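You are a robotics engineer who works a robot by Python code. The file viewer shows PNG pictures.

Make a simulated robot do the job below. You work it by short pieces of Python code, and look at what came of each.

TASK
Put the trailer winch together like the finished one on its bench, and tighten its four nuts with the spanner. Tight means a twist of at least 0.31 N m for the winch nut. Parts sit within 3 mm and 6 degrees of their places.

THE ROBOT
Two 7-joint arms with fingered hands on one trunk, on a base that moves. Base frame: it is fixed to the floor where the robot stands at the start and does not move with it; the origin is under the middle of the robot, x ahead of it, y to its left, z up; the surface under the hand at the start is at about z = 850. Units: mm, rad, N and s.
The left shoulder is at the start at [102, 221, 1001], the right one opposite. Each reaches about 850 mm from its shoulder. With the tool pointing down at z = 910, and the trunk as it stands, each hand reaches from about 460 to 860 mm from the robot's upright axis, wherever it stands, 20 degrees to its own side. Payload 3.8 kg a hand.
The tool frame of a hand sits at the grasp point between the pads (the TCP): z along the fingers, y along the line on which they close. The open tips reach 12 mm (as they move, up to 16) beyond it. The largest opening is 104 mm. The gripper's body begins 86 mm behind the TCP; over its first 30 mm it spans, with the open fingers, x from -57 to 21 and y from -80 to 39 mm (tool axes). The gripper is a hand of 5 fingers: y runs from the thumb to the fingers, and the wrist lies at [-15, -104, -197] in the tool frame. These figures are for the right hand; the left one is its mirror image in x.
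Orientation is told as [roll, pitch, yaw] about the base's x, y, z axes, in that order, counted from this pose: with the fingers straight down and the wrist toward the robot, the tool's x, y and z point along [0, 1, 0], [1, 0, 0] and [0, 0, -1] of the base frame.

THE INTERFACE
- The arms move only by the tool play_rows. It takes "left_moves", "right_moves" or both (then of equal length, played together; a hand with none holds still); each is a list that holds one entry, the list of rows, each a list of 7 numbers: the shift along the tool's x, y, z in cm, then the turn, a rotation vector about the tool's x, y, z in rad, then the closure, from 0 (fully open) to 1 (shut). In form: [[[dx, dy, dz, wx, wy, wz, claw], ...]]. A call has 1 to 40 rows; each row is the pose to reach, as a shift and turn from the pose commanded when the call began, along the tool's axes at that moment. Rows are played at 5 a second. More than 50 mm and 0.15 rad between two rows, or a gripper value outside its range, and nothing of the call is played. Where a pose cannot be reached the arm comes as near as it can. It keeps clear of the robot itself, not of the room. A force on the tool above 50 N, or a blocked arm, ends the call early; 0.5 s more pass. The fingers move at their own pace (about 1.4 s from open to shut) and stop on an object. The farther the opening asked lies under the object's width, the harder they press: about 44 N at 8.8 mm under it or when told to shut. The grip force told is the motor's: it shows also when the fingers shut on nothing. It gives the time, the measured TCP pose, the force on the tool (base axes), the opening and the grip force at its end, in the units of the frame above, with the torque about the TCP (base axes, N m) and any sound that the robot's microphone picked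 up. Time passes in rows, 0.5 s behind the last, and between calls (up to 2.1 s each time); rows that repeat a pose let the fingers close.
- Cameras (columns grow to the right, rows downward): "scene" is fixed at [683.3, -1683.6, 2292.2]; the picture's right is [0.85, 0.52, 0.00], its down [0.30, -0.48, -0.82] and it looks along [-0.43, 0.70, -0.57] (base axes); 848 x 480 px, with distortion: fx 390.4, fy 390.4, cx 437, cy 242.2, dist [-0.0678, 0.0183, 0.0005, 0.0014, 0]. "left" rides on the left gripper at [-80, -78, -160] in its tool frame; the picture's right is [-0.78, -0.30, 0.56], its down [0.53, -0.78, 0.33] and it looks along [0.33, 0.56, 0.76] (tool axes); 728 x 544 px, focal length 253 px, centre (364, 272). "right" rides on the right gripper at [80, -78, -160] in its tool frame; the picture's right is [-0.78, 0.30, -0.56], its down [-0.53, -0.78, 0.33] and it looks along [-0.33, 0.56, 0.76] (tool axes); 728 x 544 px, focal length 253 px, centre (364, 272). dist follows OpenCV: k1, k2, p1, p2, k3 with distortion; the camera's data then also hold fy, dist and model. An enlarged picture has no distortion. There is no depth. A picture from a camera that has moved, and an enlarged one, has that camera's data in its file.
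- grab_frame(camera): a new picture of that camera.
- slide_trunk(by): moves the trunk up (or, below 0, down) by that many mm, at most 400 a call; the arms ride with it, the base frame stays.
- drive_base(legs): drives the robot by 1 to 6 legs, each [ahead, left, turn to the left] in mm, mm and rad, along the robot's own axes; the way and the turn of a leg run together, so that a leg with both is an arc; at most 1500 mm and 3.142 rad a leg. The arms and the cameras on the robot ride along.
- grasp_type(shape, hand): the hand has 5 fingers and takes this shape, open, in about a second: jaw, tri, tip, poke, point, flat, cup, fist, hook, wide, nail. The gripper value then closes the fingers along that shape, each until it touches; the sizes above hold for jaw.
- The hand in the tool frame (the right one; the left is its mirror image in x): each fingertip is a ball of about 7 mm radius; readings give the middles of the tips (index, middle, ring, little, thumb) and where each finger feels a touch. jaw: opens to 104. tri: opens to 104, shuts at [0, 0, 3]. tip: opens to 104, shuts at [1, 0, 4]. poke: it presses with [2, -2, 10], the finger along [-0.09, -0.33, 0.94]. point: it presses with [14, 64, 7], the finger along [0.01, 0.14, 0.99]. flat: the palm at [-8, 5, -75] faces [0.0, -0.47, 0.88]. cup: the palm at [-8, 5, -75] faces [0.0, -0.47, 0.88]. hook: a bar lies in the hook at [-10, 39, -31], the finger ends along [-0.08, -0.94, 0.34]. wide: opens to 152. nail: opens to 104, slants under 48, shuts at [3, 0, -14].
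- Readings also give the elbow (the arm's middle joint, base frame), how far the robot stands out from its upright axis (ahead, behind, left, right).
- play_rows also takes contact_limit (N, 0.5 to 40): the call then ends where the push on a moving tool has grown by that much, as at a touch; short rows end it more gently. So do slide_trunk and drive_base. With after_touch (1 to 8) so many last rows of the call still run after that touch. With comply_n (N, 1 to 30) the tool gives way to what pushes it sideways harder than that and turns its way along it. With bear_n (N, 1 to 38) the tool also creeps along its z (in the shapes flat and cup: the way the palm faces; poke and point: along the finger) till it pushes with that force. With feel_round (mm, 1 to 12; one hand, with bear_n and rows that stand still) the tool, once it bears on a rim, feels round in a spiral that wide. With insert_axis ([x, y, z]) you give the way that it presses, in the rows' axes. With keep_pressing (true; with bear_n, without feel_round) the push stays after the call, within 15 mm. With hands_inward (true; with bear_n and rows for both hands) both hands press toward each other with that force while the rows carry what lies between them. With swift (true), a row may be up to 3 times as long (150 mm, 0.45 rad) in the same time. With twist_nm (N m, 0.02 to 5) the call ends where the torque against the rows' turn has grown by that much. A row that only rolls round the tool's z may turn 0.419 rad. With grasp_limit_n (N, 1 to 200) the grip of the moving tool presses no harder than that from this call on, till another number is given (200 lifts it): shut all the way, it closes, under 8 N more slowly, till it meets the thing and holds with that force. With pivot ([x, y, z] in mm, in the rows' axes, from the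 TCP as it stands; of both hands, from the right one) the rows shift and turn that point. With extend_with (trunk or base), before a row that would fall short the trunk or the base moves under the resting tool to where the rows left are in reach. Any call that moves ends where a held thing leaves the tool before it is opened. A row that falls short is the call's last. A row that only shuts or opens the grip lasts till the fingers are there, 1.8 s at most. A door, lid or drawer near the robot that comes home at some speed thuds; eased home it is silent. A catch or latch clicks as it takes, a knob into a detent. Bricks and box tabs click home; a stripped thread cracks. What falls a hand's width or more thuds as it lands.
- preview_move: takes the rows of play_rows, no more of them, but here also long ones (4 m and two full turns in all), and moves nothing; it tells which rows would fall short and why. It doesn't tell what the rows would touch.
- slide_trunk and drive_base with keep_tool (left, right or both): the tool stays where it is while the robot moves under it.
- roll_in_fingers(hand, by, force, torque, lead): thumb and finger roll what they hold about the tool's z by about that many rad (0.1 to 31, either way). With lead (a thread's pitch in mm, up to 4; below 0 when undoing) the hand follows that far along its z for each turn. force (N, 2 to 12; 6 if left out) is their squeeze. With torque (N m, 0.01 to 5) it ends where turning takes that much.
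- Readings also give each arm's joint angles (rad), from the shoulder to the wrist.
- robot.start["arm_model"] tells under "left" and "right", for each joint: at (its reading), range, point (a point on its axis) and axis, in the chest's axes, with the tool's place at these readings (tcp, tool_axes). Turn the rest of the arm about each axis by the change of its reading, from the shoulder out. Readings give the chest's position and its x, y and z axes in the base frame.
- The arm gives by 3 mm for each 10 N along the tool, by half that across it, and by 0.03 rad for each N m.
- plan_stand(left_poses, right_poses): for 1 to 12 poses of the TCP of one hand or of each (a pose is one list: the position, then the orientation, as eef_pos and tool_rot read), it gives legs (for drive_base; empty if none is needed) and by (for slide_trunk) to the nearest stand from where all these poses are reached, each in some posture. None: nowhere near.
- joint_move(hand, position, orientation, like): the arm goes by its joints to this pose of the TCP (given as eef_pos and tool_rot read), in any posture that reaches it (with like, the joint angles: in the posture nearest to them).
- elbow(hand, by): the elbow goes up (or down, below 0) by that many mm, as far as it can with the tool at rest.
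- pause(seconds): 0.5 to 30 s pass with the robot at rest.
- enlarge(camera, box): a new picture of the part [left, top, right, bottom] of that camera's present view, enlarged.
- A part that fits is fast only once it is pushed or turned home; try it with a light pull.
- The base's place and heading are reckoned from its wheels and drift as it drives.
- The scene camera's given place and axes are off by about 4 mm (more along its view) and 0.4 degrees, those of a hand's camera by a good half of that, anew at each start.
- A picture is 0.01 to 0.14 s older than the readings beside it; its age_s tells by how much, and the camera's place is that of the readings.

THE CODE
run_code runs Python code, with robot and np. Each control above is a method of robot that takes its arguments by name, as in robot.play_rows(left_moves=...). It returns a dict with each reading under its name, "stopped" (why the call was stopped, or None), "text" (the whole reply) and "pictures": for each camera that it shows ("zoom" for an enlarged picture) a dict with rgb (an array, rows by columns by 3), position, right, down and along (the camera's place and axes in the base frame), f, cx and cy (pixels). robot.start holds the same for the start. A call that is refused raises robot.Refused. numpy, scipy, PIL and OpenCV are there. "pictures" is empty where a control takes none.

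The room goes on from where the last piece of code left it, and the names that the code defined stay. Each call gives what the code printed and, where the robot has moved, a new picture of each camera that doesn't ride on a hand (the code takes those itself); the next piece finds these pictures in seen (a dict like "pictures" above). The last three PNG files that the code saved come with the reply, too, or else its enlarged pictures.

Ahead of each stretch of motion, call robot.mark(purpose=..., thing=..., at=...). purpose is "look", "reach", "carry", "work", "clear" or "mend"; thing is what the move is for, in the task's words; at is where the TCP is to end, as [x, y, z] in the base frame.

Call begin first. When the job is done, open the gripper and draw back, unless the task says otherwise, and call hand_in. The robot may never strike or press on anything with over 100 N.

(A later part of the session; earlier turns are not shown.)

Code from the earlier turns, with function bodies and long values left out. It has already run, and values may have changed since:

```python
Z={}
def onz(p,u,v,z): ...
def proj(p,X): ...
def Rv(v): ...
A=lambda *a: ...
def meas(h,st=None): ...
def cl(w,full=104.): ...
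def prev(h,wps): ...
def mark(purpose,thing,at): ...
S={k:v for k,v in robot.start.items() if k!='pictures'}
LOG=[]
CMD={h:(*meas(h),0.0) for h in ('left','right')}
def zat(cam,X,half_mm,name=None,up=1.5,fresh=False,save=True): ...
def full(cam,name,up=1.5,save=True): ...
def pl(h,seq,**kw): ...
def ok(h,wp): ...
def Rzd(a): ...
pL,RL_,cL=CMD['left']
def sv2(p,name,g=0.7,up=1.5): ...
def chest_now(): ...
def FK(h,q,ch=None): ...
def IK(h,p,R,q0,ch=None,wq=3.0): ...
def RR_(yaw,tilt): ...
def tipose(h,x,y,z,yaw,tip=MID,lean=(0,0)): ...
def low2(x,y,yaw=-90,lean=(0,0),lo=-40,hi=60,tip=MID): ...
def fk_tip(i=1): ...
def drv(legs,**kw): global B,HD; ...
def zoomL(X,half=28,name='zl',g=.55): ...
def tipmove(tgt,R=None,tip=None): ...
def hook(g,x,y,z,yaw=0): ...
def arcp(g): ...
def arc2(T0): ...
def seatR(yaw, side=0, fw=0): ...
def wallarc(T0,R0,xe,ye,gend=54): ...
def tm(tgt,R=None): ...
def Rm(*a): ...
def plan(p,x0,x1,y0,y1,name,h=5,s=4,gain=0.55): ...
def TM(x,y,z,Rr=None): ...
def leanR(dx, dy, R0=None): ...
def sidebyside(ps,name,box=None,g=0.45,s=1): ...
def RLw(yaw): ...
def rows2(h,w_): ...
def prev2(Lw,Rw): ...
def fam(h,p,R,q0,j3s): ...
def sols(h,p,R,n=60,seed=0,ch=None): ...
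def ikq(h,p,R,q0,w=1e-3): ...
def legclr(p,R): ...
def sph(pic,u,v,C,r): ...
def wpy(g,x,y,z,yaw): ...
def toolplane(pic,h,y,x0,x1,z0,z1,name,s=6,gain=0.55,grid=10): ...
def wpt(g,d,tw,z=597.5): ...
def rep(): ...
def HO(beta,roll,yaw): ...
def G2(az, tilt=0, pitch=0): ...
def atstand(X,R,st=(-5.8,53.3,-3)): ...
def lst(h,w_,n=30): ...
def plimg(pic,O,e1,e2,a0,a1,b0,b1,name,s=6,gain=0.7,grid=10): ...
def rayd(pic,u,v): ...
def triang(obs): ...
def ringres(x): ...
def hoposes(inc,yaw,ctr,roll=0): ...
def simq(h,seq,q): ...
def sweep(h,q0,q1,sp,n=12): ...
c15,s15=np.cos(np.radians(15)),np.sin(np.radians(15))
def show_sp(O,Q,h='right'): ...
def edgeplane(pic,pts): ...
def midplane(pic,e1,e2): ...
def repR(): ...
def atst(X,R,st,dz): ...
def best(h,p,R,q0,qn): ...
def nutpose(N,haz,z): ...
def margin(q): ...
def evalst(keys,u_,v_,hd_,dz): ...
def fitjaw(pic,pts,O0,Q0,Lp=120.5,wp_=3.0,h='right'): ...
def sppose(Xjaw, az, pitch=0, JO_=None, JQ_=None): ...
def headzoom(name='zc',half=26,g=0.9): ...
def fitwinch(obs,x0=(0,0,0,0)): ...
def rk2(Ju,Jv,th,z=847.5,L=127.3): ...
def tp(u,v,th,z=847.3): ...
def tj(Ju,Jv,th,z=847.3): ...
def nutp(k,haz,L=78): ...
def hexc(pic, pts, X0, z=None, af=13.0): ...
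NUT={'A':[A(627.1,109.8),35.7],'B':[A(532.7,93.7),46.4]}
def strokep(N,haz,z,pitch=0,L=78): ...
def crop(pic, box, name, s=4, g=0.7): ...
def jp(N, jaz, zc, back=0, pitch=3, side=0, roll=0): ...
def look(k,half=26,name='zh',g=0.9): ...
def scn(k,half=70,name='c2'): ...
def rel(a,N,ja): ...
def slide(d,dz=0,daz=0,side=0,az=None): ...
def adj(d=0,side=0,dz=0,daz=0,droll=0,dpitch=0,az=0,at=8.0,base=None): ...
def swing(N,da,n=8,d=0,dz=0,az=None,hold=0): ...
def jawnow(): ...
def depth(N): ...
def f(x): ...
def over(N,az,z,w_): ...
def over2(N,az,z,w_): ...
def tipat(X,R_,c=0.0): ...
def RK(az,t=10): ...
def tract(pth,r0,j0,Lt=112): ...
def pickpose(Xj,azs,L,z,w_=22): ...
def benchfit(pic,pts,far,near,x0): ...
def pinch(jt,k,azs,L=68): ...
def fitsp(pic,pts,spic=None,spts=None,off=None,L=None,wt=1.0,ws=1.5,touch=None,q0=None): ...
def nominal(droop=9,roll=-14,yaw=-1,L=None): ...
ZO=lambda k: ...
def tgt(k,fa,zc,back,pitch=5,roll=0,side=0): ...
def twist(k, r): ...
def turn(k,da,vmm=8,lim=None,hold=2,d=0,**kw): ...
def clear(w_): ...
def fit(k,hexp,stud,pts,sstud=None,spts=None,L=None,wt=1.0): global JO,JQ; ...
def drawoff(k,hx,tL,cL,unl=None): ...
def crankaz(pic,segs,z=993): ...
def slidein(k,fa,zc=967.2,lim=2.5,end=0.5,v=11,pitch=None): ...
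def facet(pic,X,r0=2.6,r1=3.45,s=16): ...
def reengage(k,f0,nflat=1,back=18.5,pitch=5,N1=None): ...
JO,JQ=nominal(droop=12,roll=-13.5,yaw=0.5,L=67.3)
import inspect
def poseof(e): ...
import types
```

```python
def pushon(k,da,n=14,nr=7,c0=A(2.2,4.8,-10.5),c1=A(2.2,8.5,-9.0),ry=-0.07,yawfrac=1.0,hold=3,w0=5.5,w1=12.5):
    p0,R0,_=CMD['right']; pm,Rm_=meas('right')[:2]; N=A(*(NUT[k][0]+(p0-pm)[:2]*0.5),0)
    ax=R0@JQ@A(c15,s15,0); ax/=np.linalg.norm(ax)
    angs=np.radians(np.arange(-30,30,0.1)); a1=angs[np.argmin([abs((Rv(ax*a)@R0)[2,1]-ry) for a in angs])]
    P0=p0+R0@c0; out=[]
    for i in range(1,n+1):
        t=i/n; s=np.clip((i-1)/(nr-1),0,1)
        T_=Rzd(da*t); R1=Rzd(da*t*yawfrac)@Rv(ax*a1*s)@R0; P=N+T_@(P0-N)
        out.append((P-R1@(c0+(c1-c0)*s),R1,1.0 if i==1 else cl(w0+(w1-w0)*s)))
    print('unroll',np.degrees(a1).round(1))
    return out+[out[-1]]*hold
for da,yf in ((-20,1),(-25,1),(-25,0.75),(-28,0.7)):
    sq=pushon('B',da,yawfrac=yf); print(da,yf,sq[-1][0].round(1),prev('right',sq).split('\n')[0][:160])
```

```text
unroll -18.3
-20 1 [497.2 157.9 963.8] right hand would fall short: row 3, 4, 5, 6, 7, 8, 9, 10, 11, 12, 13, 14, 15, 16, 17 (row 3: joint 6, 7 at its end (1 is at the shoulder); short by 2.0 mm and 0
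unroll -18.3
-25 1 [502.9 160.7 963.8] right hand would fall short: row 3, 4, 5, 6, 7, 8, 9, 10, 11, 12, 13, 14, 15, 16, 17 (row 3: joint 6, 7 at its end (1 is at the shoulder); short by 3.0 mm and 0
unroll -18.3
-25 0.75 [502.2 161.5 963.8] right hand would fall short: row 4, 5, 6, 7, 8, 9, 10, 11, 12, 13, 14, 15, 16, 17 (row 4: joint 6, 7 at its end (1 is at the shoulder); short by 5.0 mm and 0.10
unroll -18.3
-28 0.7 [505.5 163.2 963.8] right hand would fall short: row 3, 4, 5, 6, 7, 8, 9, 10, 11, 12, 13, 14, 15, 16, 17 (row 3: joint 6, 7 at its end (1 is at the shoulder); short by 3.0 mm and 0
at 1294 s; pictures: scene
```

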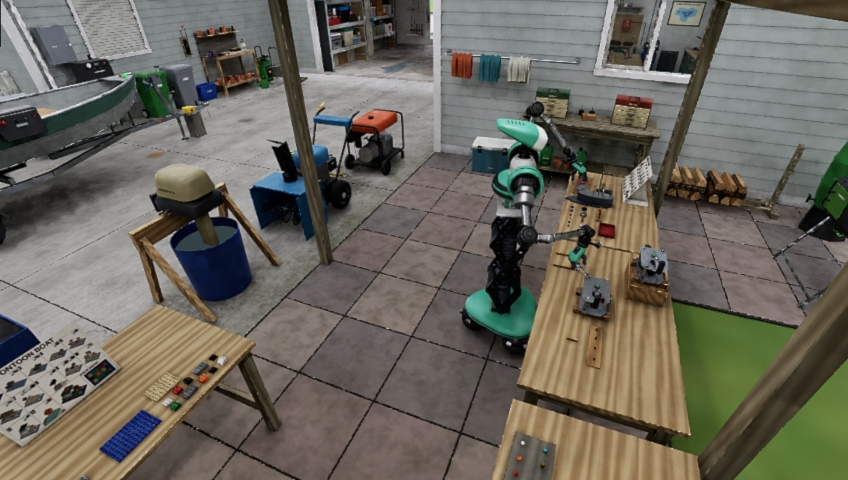

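```python
print(S['right_joint angles'],S['right_elbow'],S["right joints allow a turn about the tool's z of"])
print([np.round(j['range'],2).tolist() for j in robot.start['arm_model']['right']['joints']] if 'joints' in robot.start['arm_model']['right'] else robot.start['arm_model']['right'])
for da,yf in ((-6,0),(-6,-1),(-6,-2),(-6,1),(-25,0),(-25,0.3)):
    sq=pushon('B',da,yawfrac=yf); print(da,yf,sq[-1][0].round(1),prev('right',sq).split('\n')[0][:600])
```

```text
[-0.012, 0.93, -0.127, 1.922, 0.792, -1.906, 3.012] [204.4, -24.1, 1175.2] [0.0, -2.967]
{'at': [2.36387, 0.73705, -0.99763, 1.52978, -1.73905, 2.00975, -2.42548], 'range': [[-1.15192, 2.96706], [-0.40143, 2.56563], [-2.56563, 2.56563], [0.03491, 2.51327], [-2.86234, 2.86234], [-2.00713, 2.00713], [-3.00197, 3.00197]], 'point': [[39.5, -152.1, 0.2], [39.5, -221.1, 0.2], [85.0, -280.0, 46.4], [191.5, -398.9, 177.5], [210.0, -357.2, 276.5], [216.9, -224.7, 455.8], [262.4, -224.7, 424.9]], 'axis': [[0.0, -1.0, 0.0], [0.7128, 0.0, -0.7013], [0.5193, -0.672, 0.5279], [-0.8545, -0.4016, 0.3294], [0.0307, 0.594, 0.8039], [-0.3681, 0.7545, -0.5434], [0.8282, 0.0003, -0.5605]], 'slides': [False, False, False, False, False, False, False], 'tcp': [379.6, -209.6, 303.0], 'tool_axes': [[-0.0002, 1.0, 0.0003], [0.946, 0.0001, 0.3241], [0.3241, 0.0003, -0.946]]}
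unroll -18.3
-6 0 [482.2 147.9 963.8] right hand would fall short: row 5, 6, 7, 8, 9, 10, 11, 12, 13, 14, 15, 16, 17 (row 5: joint 6, 7 at its end (1 is at the shoulder); short by 2.0 mm and 0.087 rad; another posture of the arm reaches the last pose; with extend_with the robot looks for a place from which the rows are in reach)
unroll -18.3
-6 -1 [481.3 148.4 963.8] right hand would fall short: row 6, 7, 8, 9, 10, 11, 12, 13, 14, 15, 16, 17 (row 6: joint 6, 7 at its end (1 is at the shoulder); short by 3.0 mm and 0.087 rad; another posture of the arm reaches the last pose; with extend_with the robot looks for a place from which the rows are in reach)
unroll -18.3
-6 -2 [480.4 148.7 963.8] right hand would fall short: row 7, 8 (row 7: joint 6, 7 at its end (1 is at the shoulder); short by 3.0 mm and 0.087 rad; another posture of the arm reaches the last pose; with extend_with the robot looks for a place from which the rows are in reach)
unroll -18.3
-6 1 [483.  147.4 963.8] right hand would fall short: row 4, 5, 6, 7, 8, 9, 10, 11, 12, 13, 14, 15, 16, 17 (row 4: joint 6, 7 at its end (1 is at the shoulder); short by 2.0 mm and 0.052 rad; another posture of the arm reaches the last pose; with extend_with the robot looks for a place from which the rows are in reach)
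unroll -18.3
-25 0 [499.9 163.4 963.8] right hand would fall short: row 5, 6, 7, 8, 9, 10, 11, 12, 13, 14, 15, 16, 17 (row 5: joint 6, 7 at its end (1 is at the shoulder); short by 4.0 mm and 0.087 rad; another posture of the arm reaches the last pose; with extend_with the robot looks for a place from which the rows are in reach)
unroll -18.3
-25 0.3 [500.9 162.7 963.8] right hand would fall short: row 4, 5, 6, 7, 8, 9, 10, 11, 12, 13, 14, 15, 16, 17 (row 4: joint 6, 7 at its end (1 is at the shoulder); short by 3.0 mm and 0.07 rad; another posture of the arm reaches the last pose; with extend_with the robot looks for a place from which the rows are in reach)
at 1294 s; pictures: scene
```

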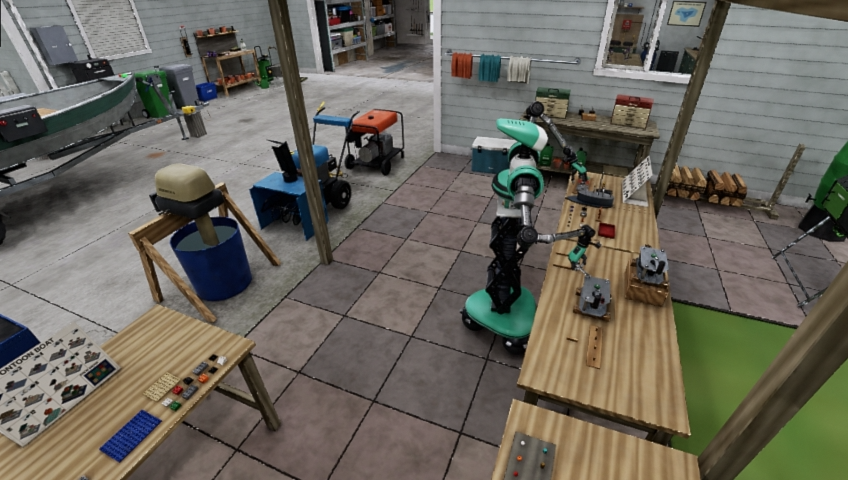

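```python
q0=A(*S['right_joint angles']); ch=chest_now(); print(ch)
r_=FK('right',q0); print(r_[0] if isinstance(r_,tuple) else r_, meas('right')[0])
r_=IK('right',*meas('right')[:2],q0); print(r_)
print(ikq('right',*meas('right')[:2],q0))
print(margin(q0))
```

```text
(array([ -25.6,  371.9, 1350.5]), array([[ 0.928, -0.372,  0.004],
       [ 0.372,  0.928,  0.001],
       [-0.004,  0.   ,  1.   ]]))
[476.862 139.344 966.491] [477.1 140.  965.6]
(array([-0.013,  0.91 , -0.118,  1.92 ,  0.771, -1.917,  3.002]), np.float64(0.0019272665709685324), np.float64(2.1445370669396156e-05))
[-0.013  0.91  -0.118  1.92   0.771 -1.917  3.002]
-0.010029999999999983
at 1294 s; pictures: none, as the robot has not moved
```

```python
def endpose(k,da,lag,ry,dp,c0=A(2.2,4.8,-10.5),c1=A(2.2,8.5,-9.0)):
    p0,R0,_=CMD['right']; N=A(*NUT[k][0],0); ax=R0@JQ@A(c15,s15,0)
    angs=np.radians(np.arange(-30,30,0.5)); a1=angs[np.argmin([abs((Rv(ax*a)@R0)[2,1]-ry) for a in angs])]
    R1=Rzd(da+lag)@Rv(ax*a1)@R0@Rv(A(0,np.radians(dp),0)); P=N+Rzd(da)@(p0+R0@c0-N); return P-R1@c1,R1
for dz in (0,-100,-200):
  c_=(ch[0]+A(0,0,dz),ch[1])
  for da,lag in ((-4,0),(-4,8),(-25,0),(-25,10)):
    row=[]
    for ry in (-0.07,-0.2):
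      for dp in (-25,-12,0,12,25):
        p_,R_=endpose('B',da,lag,ry,dp); q,e1,e2=IK('right',p_,R_,q0,ch=c_); row.append('%4.1f/%.2f'%(e1,e2) if e1>0.3 or e2>0.005 else ' ok(%.1f) '%q[5])
    print(dz,da,lag,' '.join(row))
```

```text
0 -4 0  ok(-2.0)   2.2/0.02 14.7/0.12 23.7/0.18  ok(-2.0)   ok(-2.0)   ok(-2.0)   8.9/0.07 15.4/0.12  ok(-2.0) 
0 -4 8  ok(-2.0)   ok(-2.0)   6.2/0.05 14.7/0.12 17.2/0.14  ok(-2.0)   ok(-2.0)   0.3/0.00  7.0/0.06  8.3/0.07
0 -25 0  6.4/0.05 23.6/0.16 41.2/0.25  ok(-2.0)   ok(-2.0)   6.2/0.05 22.1/0.16 33.9/0.24  ok(-2.0)   ok(-2.0) 
0 -25 10  ok(-2.0)  12.5/0.09 27.6/0.19 38.5/0.26  ok(-2.0)   ok(-2.0)  10.2/0.08 22.1/0.16 27.5/0.20  ok(-2.0) 
-100 -4 0  ok(-2.0)   9.1/0.08 22.4/0.19 34.1/0.29 41.2/0.36  ok(-2.0)   7.9/0.07 20.2/0.17 29.7/0.26 33.9/0.30
-100 -4 8  ok(-2.0)   1.2/0.01 13.9/0.12 24.7/0.22 31.8/0.28  ok(-2.0)   ok(-2.0)  10.9/0.10 20.2/0.18 25.3/0.23
-100 -25 0  0.5/0.00 16.2/0.15 31.5/0.28 48.6/0.40  0.7/0.00  3.0/0.03 32.1/0.26 46.7/0.38 55.4/0.47  ok(-2.0) 
-100 -25 10  0.9/0.01  8.9/0.08 33.5/0.27 48.1/0.39  ok(-2.0)   1.1/0.01 20.4/0.17 34.0/0.28 44.6/0.38  ok(-2.0) 
-200 -4 0  0.3/0.00  3.7/0.03 17.7/0.16 31.7/0.30 47.7/0.42  0.4/0.00  5.0/0.05 19.2/0.18 35.4/0.31 45.8/0.41
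-200 -4 8  ok(-2.0)   0.3/0.00 10.8/0.10 26.2/0.23 37.8/0.34  0.4/0.00  0.5/0.00 13.5/0.12 25.5/0.22 35.4/0.32
-200 -25 0  5.7/0.05 20.4/0.17 34.7/0.28 50.1/0.39 69.1/0.49  8.2/0.07 23.5/0.21 38.1/0.33 53.7/0.45 18.0/0.07
-200 -25 10  0.6/0.00 10.8/0.09 24.9/0.22 39.5/0.34 56.2/0.47  0.6/0.01 13.3/0.12 27.7/0.25 42.5/0.39 62.2/0.54
at 1294 s; pictures: none, as the robot has not moved
```

```python
def pushon(k,da,n=8,nr=8,c0=A(2.2,4.8,-10.5),c1=A(2.2,8.5,-9.0),ry=-0.07,lag=0,dp=0,hold=3,w0=5.5,w1=12.5):
    p0,R0,_=CMD['right']; pm,Rm_=meas('right')[:2]; N=A(*(NUT[k][0]+(p0-pm)[:2]*0.5),0)
    ax=R0@JQ@A(c15,s15,0); ax/=np.linalg.norm(ax)
    angs=np.radians(np.arange(-30,30,0.1)); a1=angs[np.argmin([abs((Rv(ax*a)@R0)[2,1]-ry) for a in angs])]
    P0=p0+R0@c0; out=[]
    for i in range(1,n+1):
        t=i/n; s=np.clip((i-1)/(nr-1),0,1); ta=min(1,t*1.3)
        T_=Rzd(da*ta); R1=Rzd((da+lag)*t)@Rv(ax*a1*s)@R0@Rv(A(0,np.radians(dp)*s,0)); P=N+T_@(P0-N)
        out.append((P-R1@(c0+(c1-c0)*s),R1,1.0 if i==1 else cl(w0+(w1-w0)*s)))
    return out+[out[-1]]*hold
for da,lag,dp,ry in ((-6,6,-8,-0.08),(-6,8,-8,-0.08),(-6,6,-11,-0.08),(-6,8,-11,-0.08),(-6,9,-6,-0.1),(-6,10,-8,-0.08)):
    sq=pushon('B',da,lag=lag,dp=dp,ry=ry); print(da,lag,dp,ry,sq[-1][0].round(1),prev('right',sq).split('\n')[0][:140])
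```

```text
-6 6 -8 -0.08 [481.2 148.8 964.2] every row is in reach
-6 8 -8 -0.08 [480.9 148.9 964.2] every row is in reach
-6 6 -11 -0.08 [480.9 149.  964.3] every row is in reach
-6 8 -11 -0.08 [480.5 149.1 964.3] every row is in reach
-6 9 -6 -0.1 [481.1 148.9 964.3] every row is in reach
-6 10 -8 -0.08 [480.6 149.  964.2] every row is in reach
at 1294 s; pictures: scene
```

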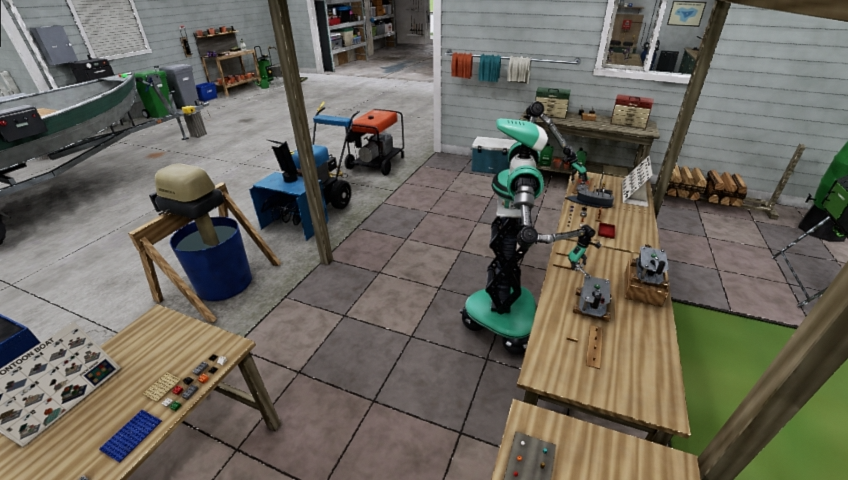

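```python
sq=pushon('B',-6,lag=8,dp=-11,ry=-0.08)
mark('mend','spanner',sq[-1][0])
if ok('right',sq):
    r=pl('right',sq); twist('B',r); repR(); print(S['right_joint angles'], (CMD['right'][0]-meas('right')[0]).round(1))
    zh=look('B',20); p_,R_=meas('right')[:2]
    z2=zat('right',p_+R_@A(10,0,-9),35,'z2',save=False); sv2(z2,'z2',g=0.7); zc3=scn('B')
```

```text
t 1296.3 line az -44.6 R 74.7 F [-3.1  -3.8  -0.47] mean Mz 0.01 twist 0.375 (force part 0.365) radial 0.5 heard None 
None w 13.6 F 0.1 [[3.4, 13.6, -13.1], [3.4, -13.5, -14.9]] [[1.1, 10.1, -6.7], None, None, None, None] False [-4.2, -4.0, -0.1] [0.04, -0.04, 0.01]
[0.627, 1.031, -0.852, 1.6, 1.121, -2.011, 2.965] [ 1.4  2.5 -0.8]
{'tL': (359, 449), 'cL': (500, 578), 'cR': (632, 452), 'tR': (498, 323), 'cRb': (633, 461), 'tRb': (503, 335)}
stud pred [713.6 372.4] crop origin 633 327
at 1296 s; pictures: scene, zh.png, z2.png, c2.png
```

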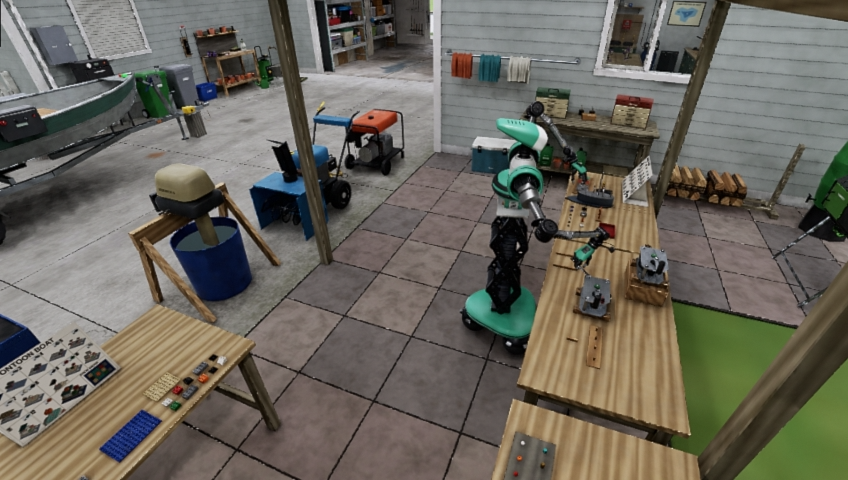

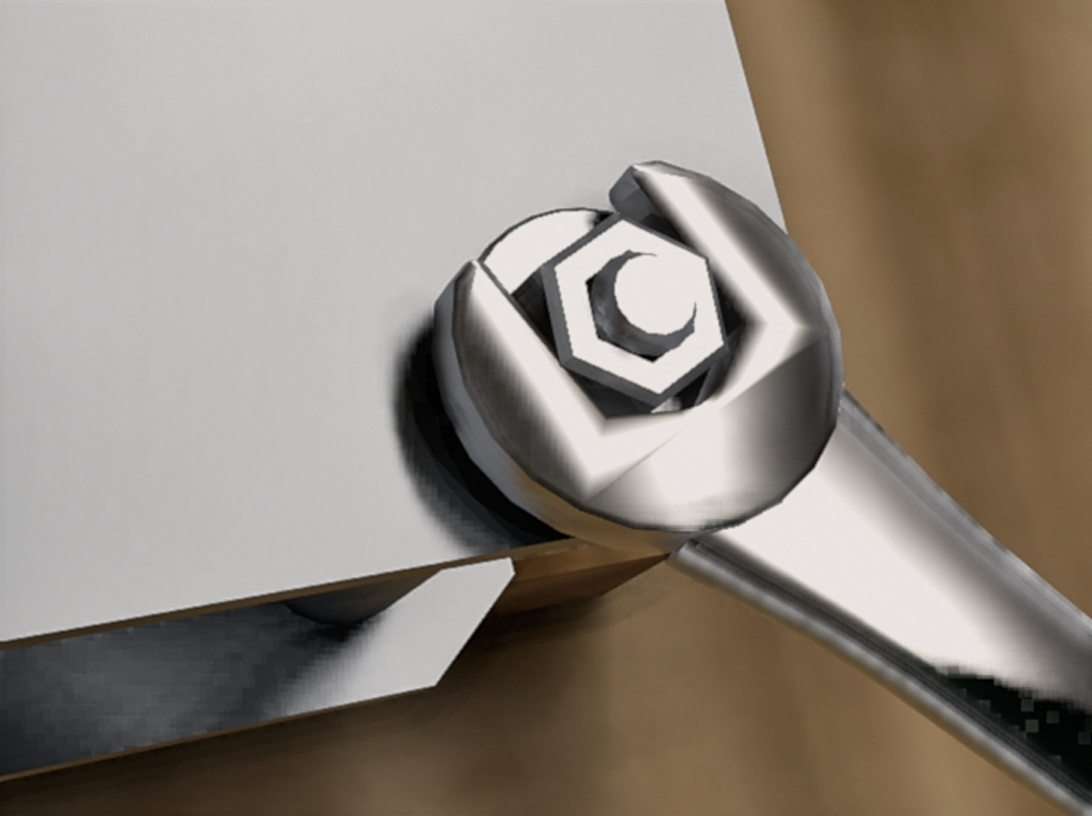

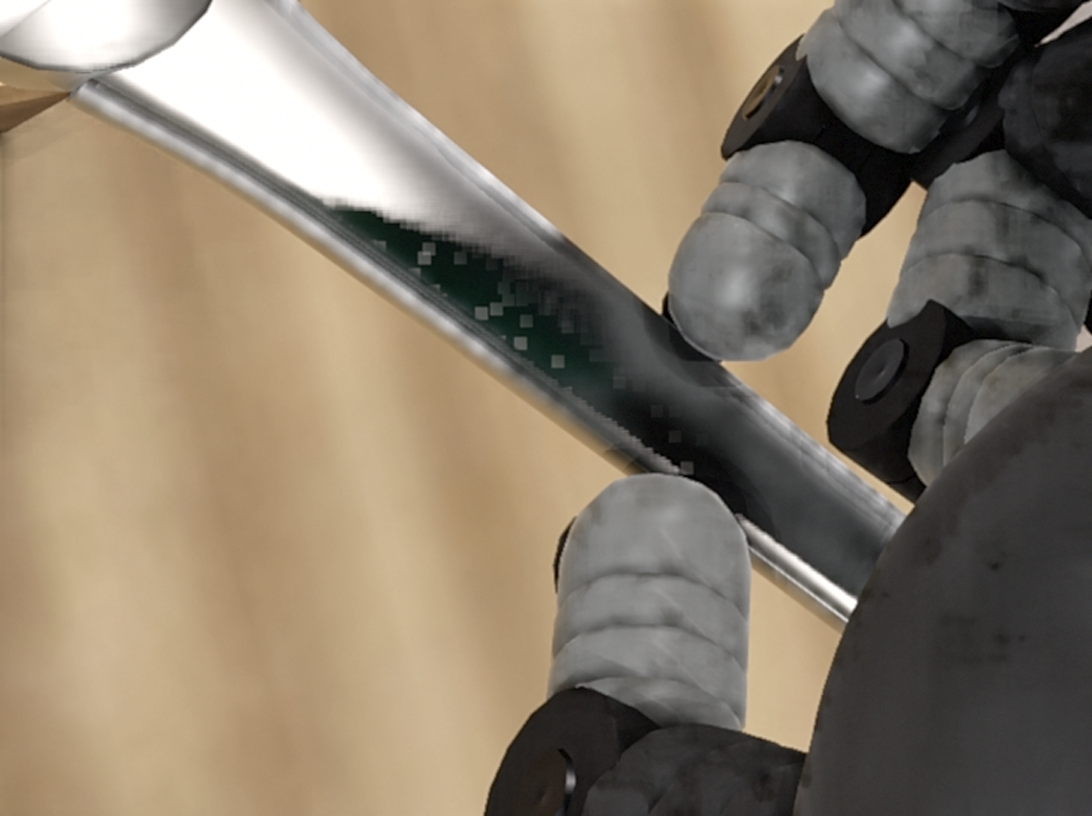

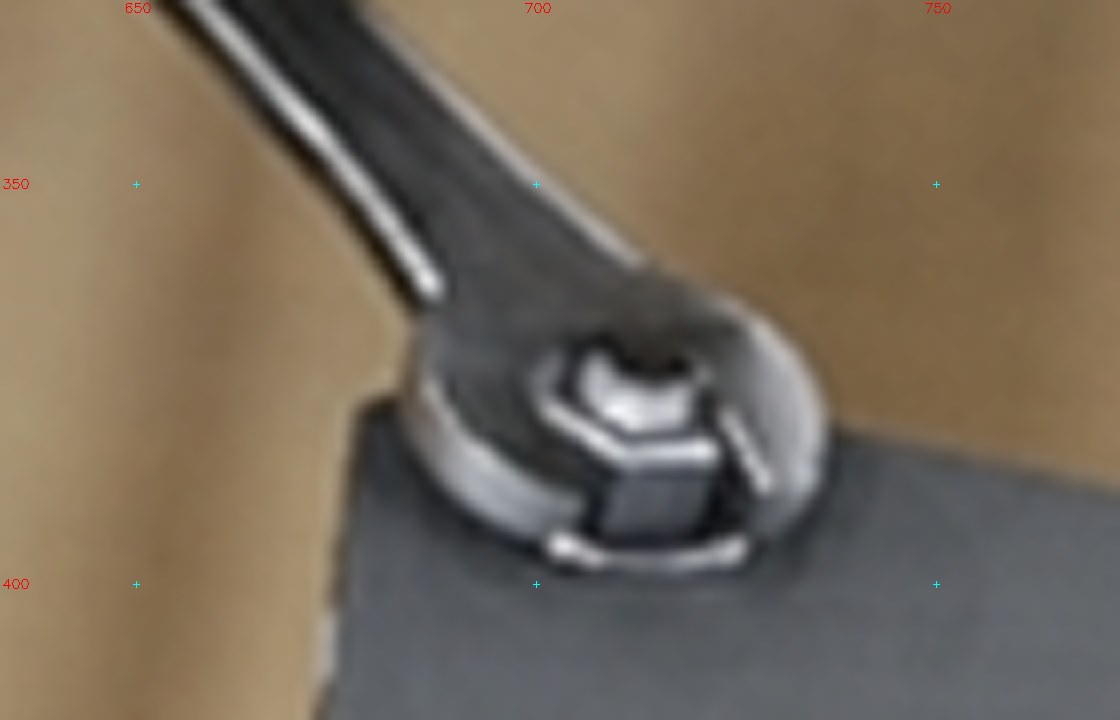

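```python
p_,R_=meas('right')[:2]; X=p_+R_@A(3,3,-9)
z3=zat('scene',X,40,'z3',save=False); q=proj(z3,X).ravel()*1.5; print(q)
crop(z3,(int(q[0]-60),int(q[1]-50),int(q[0]+80),int(q[1]+50)),'c1',s=8,g=0.7)
try:
    z4=zat('left',X,40,'z4',save=False); q=proj(z4,X).ravel()*1.5; print(q); sv2(z4,'z4',g=0.8)
except Exception as ex: print(ex)
crop(z2,(520,240,860,600),'c3',s=3,g=0.6)
for nm,T_ in (('itip',S['right_fingertips'][0]),('ttip',S['right_fingertips'][4]),('touch',S['right_touch'][0])):
    print(nm,(proj(z2,p_+R_@A(*T_)).ravel()*1.5).round())
```

```text
[629.791 363.717]
[1810.357 -797.155]
itip [718. 288.]
ttip [637. 559.]
touch [686. 351.]
at 1296 s; pictures: c1.png, z4.png, c3.png
```

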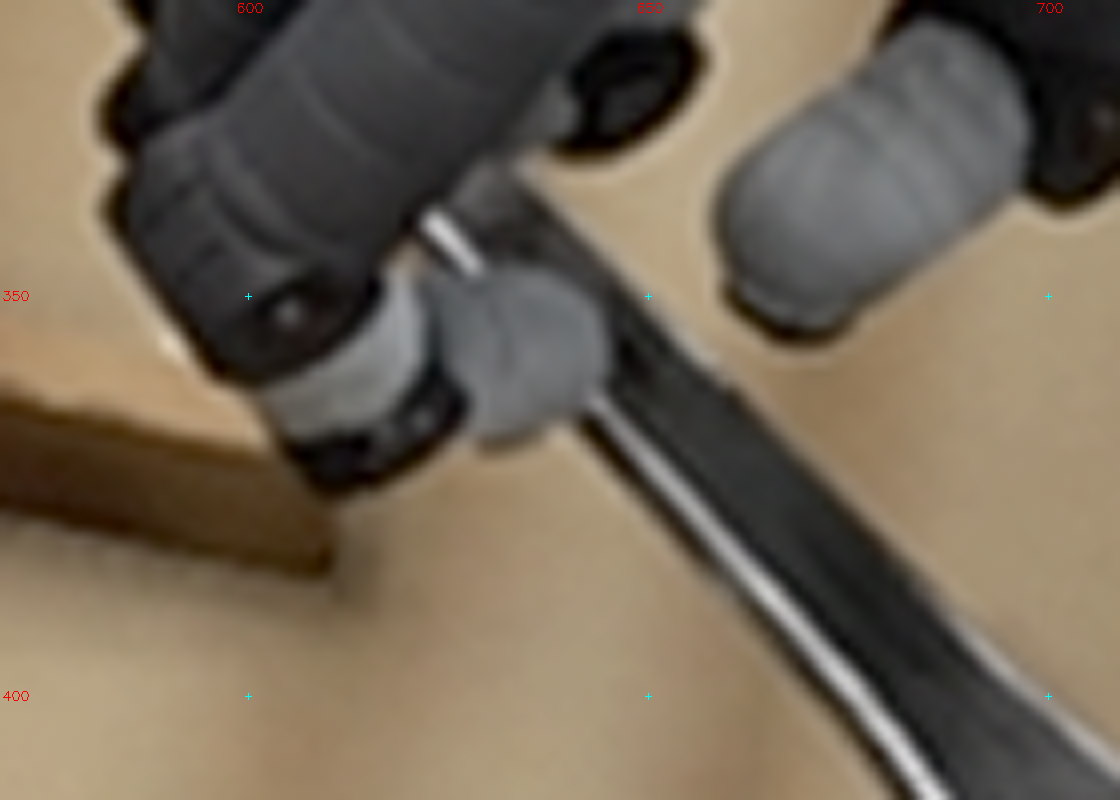

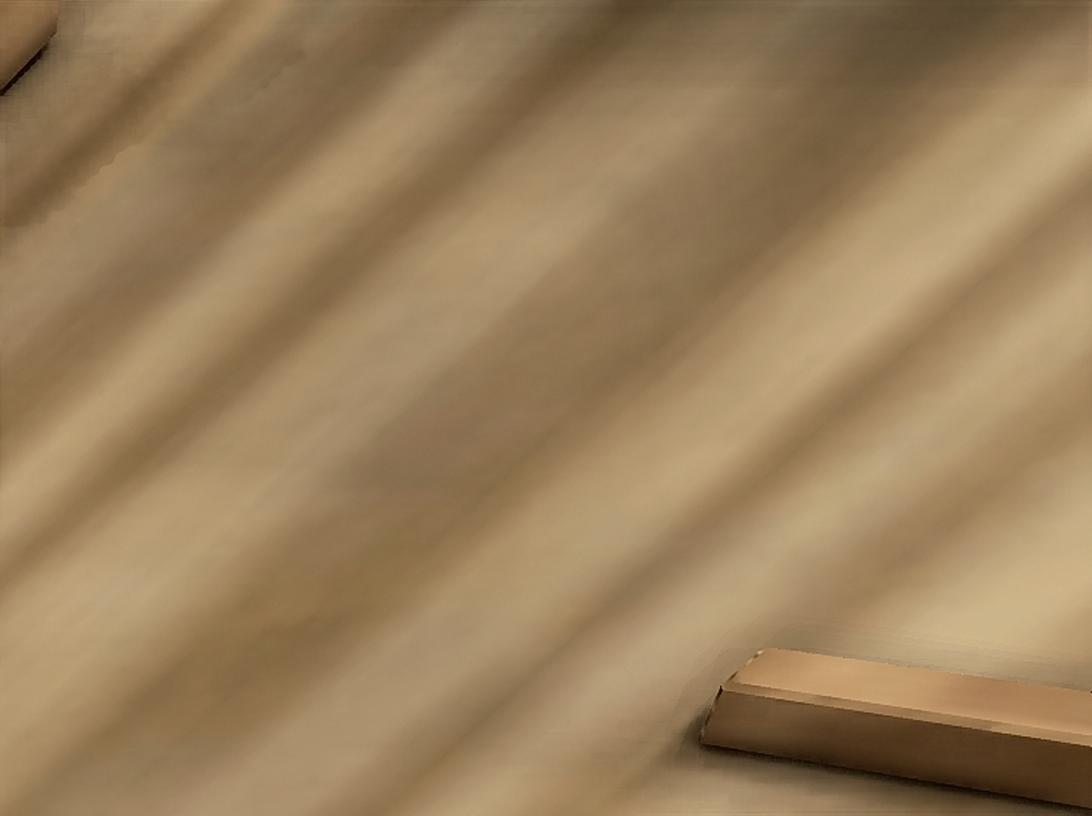

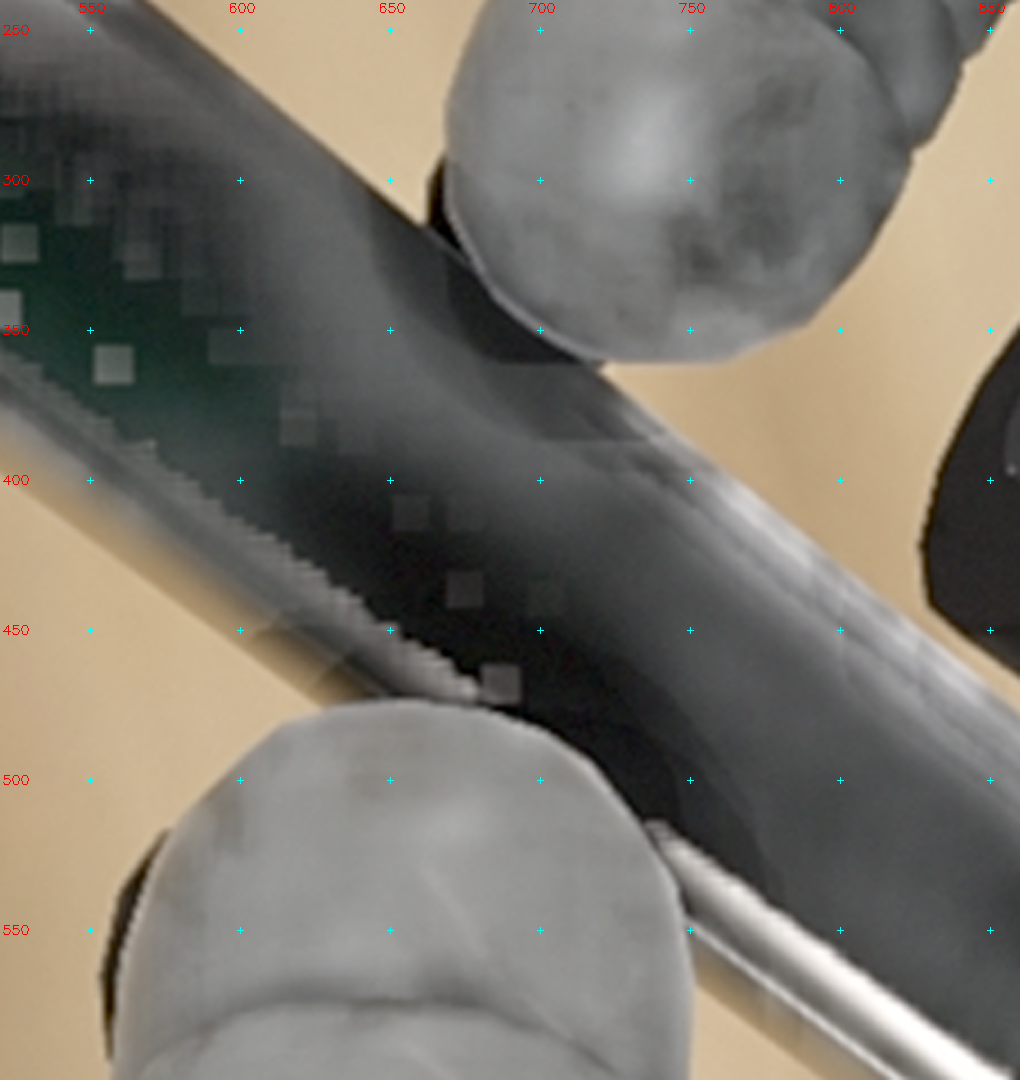

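```python
hx=hexc(zh,[(541,268),(621,214),(708,259),(726,349),(661,404),(562,362)],A(*NUT['B'][0],970),970); print(hx)
Xr=A(421,195,973)
z3=zat('scene',0.5*(Xr+A(*NUT['B'][0],970)),90,'z3',save=False); q=proj(z3,Xr).ravel()*1.5; print(q, proj(z3,A(*NUT['B'][0],973)).ravel()*1.5)
sv2(z3,'z3',g=0.8)
crop(z3,(int(q[0]-60),int(q[1]-60),int(q[0]+80),int(q[1]+50)),'c1',s=8,g=0.7)
fr=full('right','fr')
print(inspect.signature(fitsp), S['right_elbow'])
```

```text
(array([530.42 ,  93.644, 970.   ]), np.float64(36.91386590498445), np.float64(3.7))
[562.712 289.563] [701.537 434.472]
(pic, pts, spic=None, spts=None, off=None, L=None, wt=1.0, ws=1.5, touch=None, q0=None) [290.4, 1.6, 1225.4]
at 1296 s; pictures: z3.png, c1.png, fr.png
```

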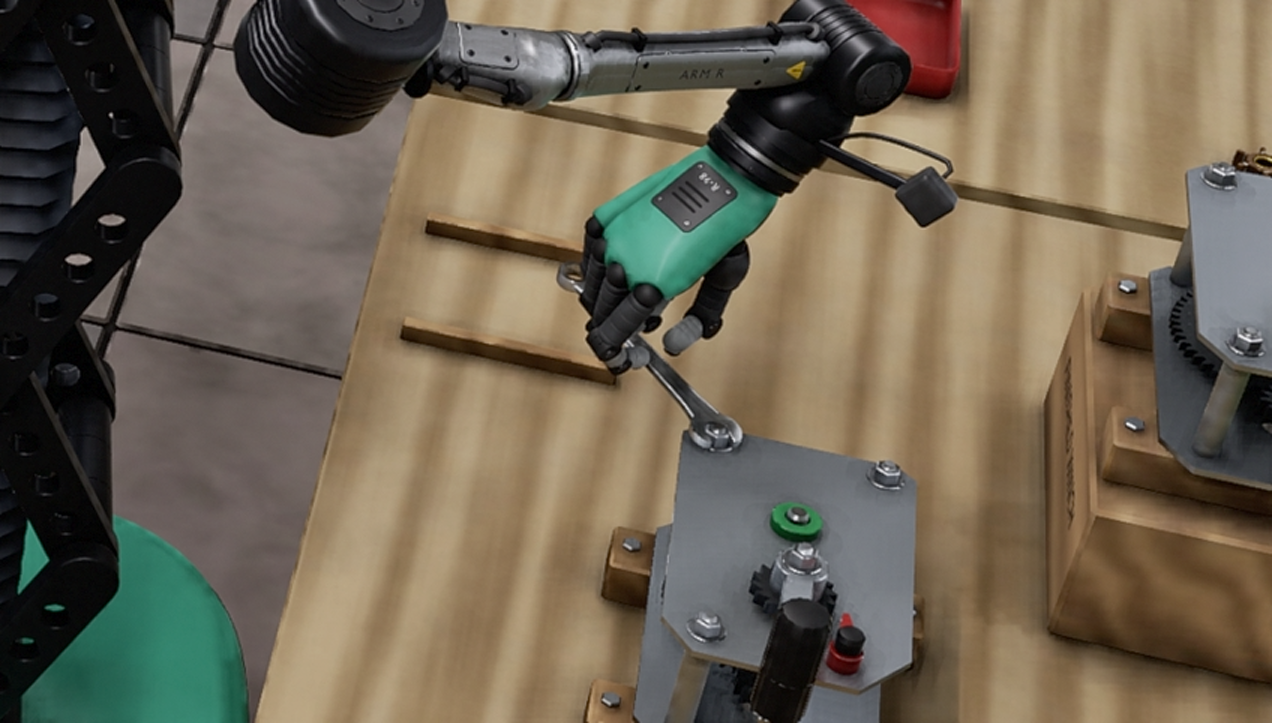

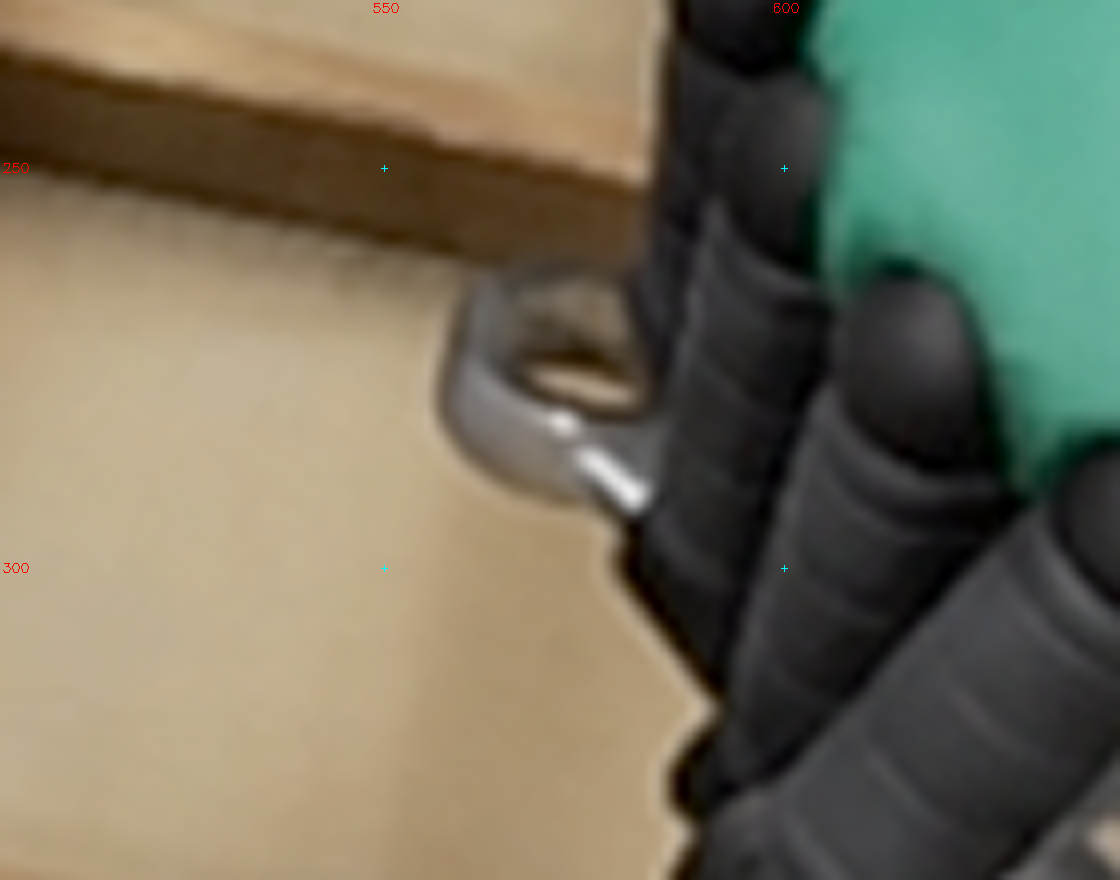

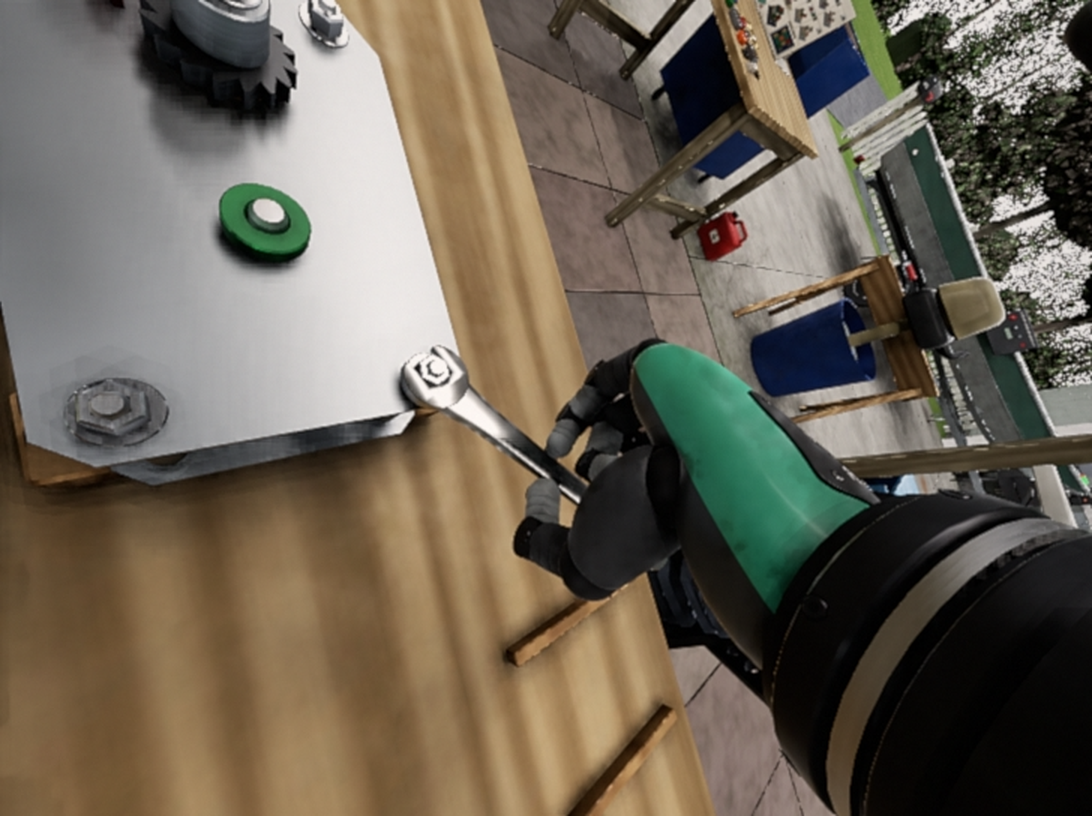

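```python
qs=proj(z3,A(*NUT['B'][0],973)).ravel()*1.5
crop(z3,(680,400,760,460),'c1',s=12,g=0.8)
off=A(717.5,427.5)-qs
best_=min(((abs(np.linalg.norm(X_-A(*NUT['B'][0],970))-150),X_) for X_ in [onz(z3,(573-off[0])/1.5,(272-off[1])/1.5,zz) for zz in np.arange(960,995,0.25)]),key=lambda t:t[0])
print(best_); d_=best_[1][:2]-NUT['B'][0]; print(np.degrees(np.arctan2(d_[1],d_[0])))
# shank's line from the hand camera
e1=onz(z2,300/1.5,135/1.5,973); e2=onz(z2,820/1.5,525/1.5,974); print(e1,e2,np.degrees(np.arctan2(*(e2-e1)[1::-1])))
def RLr(az,el):
    d=A(np.cos(np.radians(az)),np.sin(np.radians(az)),0); z_=d*np.cos(np.radians(el))-Z*np.sin(np.radians(el)); y_=np.cross(Z,d)
    return np.stack([np.cross(y_,z_),y_,z_],1)
RG=best_[1]-A(0,0,4); RL_=RLr(-42,38); print(RL_.round(2))
wpL=[(A(300,420,1110),RLr(-62,58),cl(50)),(RG-RL_@A(-1,0,48),RL_,cl(45))]
print(CMD['left'][0],CMD['left'][2]); print(prev('left',wpL+[(RG-RL_@A(-1,0,3),RL_,cl(45))]))
```

```text
(np.float64(0.06656641672023511), array([416.94 , 189.177, 983.5  ]))
140.49944950692728
[511.989 116.58  973.   ] [464.281 154.07  974.   ] 141.83915680353832
Traceback (most recent call last):
  File "code522", line 11, in <module>
    RG=best_[1]-A(0,0,4); RL_=RLr(-42,38); print(RL_.round(2))
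                              ~~~^^^^^^^^
  File "code522", line 9, in RLr
    d=A(np.cos(np.radians(az)),np.sin(np.radians(az)),0); z_=d*np.cos(np.radians(el))-Z*np.sin(np.radians(el)); y_=np.cross(Z,d)
                                                                                      ~^~~~~~~~~~~~~~~~~~~~~~~
TypeError: unsupported operand type(s) for *: 'dict' and 'float'
at 1296 s; pictures: c1.png
```

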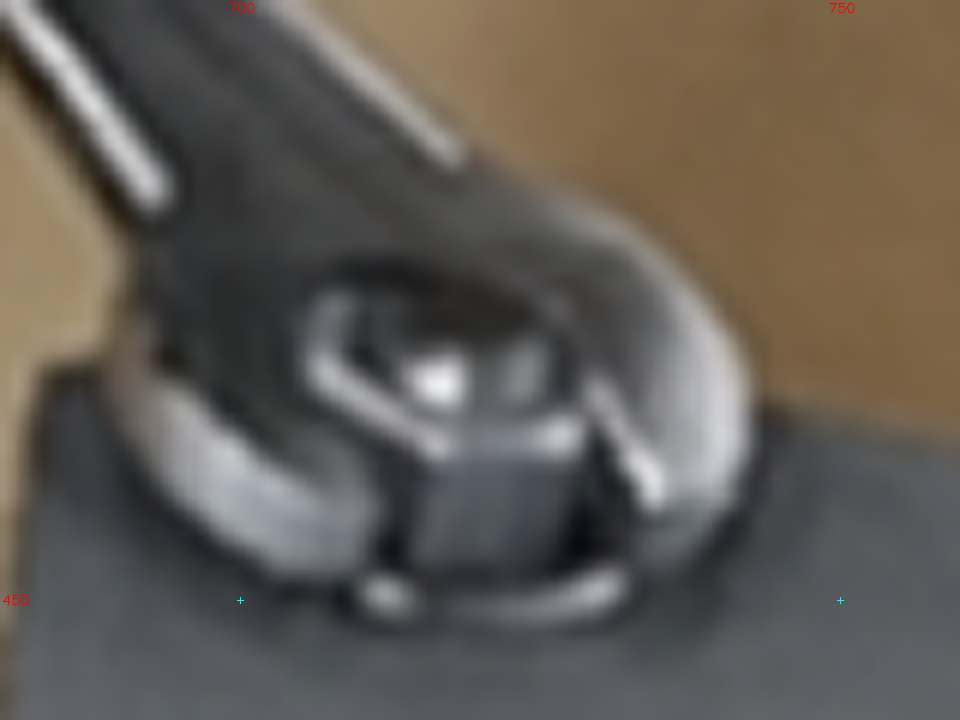

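```python
p_,R_=meas('right')[:2]; X=p_+R_@A(3,3,-9)
zs=zat('scene',X,40,'zs',save=False)
def ray_(pic,u,v):
    d=A(*pic['along'])+A(*pic['right'])*(u/1.5-pic['cx'])/pic['f']+A(*pic['down'])*(v/1.5-pic['cy'])/pic['f']; return A(*pic['position']),d/np.linalg.norm(d)
def rr(pic,u,v):
    a=onz(pic,u/1.5,v/1.5,1100.); b=onz(pic,u/1.5,v/1.5,900.); return a,(b-a)/np.linalg.norm(b-a)
def tri2(r1,r2):
    M=np.stack([r1[1],-r2[1]],1); t=np.linalg.lstsq(M,r2[0]-r1[0],rcond=None)[0]; a=r1[0]+t[0]*r1[1]; b=r2[0]+t[1]*r2[1]; return a,np.linalg.norm(a-b)
tl=lambda Y:(R_.T@(Y-p_)).round(1)
ti=A(*S['right_fingertips'][0]); tt=A(*S['right_fingertips'][4])
o1=A(635.2,356.1)-proj(zs,p_+R_@ti).ravel()*1.5; o2=A(669,341.1)-proj(zs,p_+R_@tt).ravel()*1.5; print(o1,o2)
o=(o1+o2)/2
for nm,hp_,sp__ in (('index',(745,285),(635.2,356.1)),('thumb',(655,570),(669,341.1))):
    a,e=tri2(rr(z2,*hp_),rr(zs,*(A(*sp__)-o))); print(nm,tl(a),round(e,1))
def plane(pic,pa,pb):
    r1=rr(pic,*pa); r2=rr(pic,*pb); n=np.cross(r1[1],r2[0]+100*r2[1]-r1[0]); n/=np.linalg.norm(n); return n,n@r1[0]
H1=plane(z2,(563,240),(860,480)); H2=plane(z2,(520,397),(815,600))
S1=plane(zs,A(637.1,337.4)-o,A(689.6,392.4)-o); S2=plane(zs,A(640.9,365.5)-o,A(680.9,412.4)-o)
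for xx in (1.5,):
    Px=(R_[:,0],R_[:,0]@p_+xx); cs=[]
    for h_ in (H1,H2):
        for s_ in (S1,S2):
            c=np.linalg.solve(np.stack([h_[0],s_[0],Px[0]]),A(h_[1],s_[1],Px[1])); cs.append(c); print(tl(c))
    print('centre',tl(np.mean(cs,0)),np.mean(cs,0).round(1))
print(S['right_fingertips'][0],S['right_fingertips'][4],R_[2].round(3))
```

```text
[17.63  -8.627] [15.334 -8.027]
index [  2.2  14.  -15.4] 2.5
thumb [  1.3 -13.4 -14.6] 1.5
[  1.5   4.6 -16.8]
[ 1.5 10.3 -8.1]
[ 1.5 -3.2 -6.8]
[1.5 2.  3.2]
centre [ 1.5  3.4 -7.1] [478.5 142.2 971.7]
[3.4, 13.6, -13.1] [3.4, -13.5, -14.9] [-0.082 -0.085 -0.993]
at 1296 s; pictures: 3894_zoom.png
```

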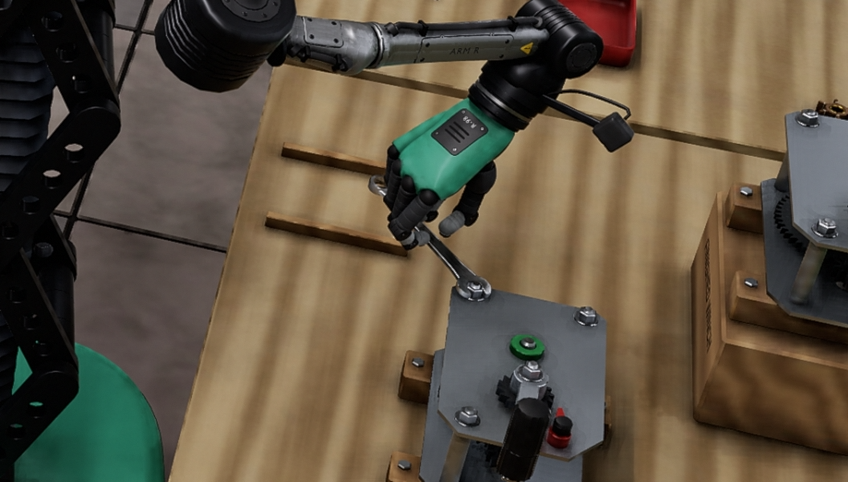

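```python
EZ=A(0,0,1)
def RLr(az,el):
    d=A(np.cos(np.radians(az)),np.sin(np.radians(az)),0); z_=d*np.cos(np.radians(el))-EZ*np.sin(np.radians(el)); y_=np.cross(EZ,d)
    return np.stack([np.cross(y_,z_),y_,z_],1)
RG=A(417.5,191,977.5)
print(CMD['left'][0],CMD['left'][2])
for el in (30,38,46):
    RL_=RLr(-40,el)
    wpL=[(A(310,400,1100),RLr(-62,60),cl(50)),(RG-RL_@A(-1,0,48),RL_,cl(45))]
    print(el,prev('left',wpL+[(RG-RL_@A(-1,0,3),RL_,cl(45))])[:600])
```

```text
[ 261.65  759.5  1170.  ] 0.6538461538461539
30 left hand would fall short: row 1, 2, 3 (row 1: joint 2, 7 at its end (1 is at the shoulder); short by 360.0 mm and 0.733 rad; no clear posture reaches the last pose from here; it does with the base -71.0 mm ahead and -71.0 to the left; it does with the tool turned by [-0.105, 0.087, -0.227] rad about the base axes; with extend_with the robot looks for a place from which the rows are in reach)
left fingertips at the last pose, as now bent (base frame): [[436.0, 206.0, 984.0], [430.0, 212.0, 969.0], [364.0, 226.0, 984.0], [355.0, 232.0, 977.0], [400.0, 171.0, 976.0]]
38 left hand would fall short: row 1, 2, 3 (row 1: joint 2, 7 at its end (1 is at the shoulder); short by 360.0 mm and 0.733 rad; no clear posture reaches the last pose from here; it does with the base -71.0 mm ahead and -71.0 to the left; it does with the tool turned by [-0.122, 0.105, -0.209] rad about the base axes; with extend_with the robot looks for a place from which the rows are in reach)
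left fingertips at the last pose, as now bent (base frame): [[437.0, 205.0, 983.0], [430.0, 213.0, 970.0], [365.0, 225.0, 993.0], [356.0, 232.0, 988.0], [400.0, 171.0, 977.0]]
46 left hand would fall short: row 1, 2, 3 (row 1: joint 2, 7 at its end (1 is at the shoulder); short by 360.0 mm and 0.733 rad; no clear posture reaches the last pose from here; it does with the base -71.0 mm ahead and -71.0 to the left; it does with the tool turned by [-0.14, 0.122, -0.175] rad about the base axes; with extend_with the robot looks for a place from which the rows are in reach)
left fingertips at the last pose, as now bent (base frame): [[438.0, 205.0, 982.0], [429.0, 214.0, 970.0], [367.0, 223.0, 1001.0], [358.0, 230.0, 998.0], [400.0, 171.0, 977.0]]
at 1296 s; pictures: scene
```

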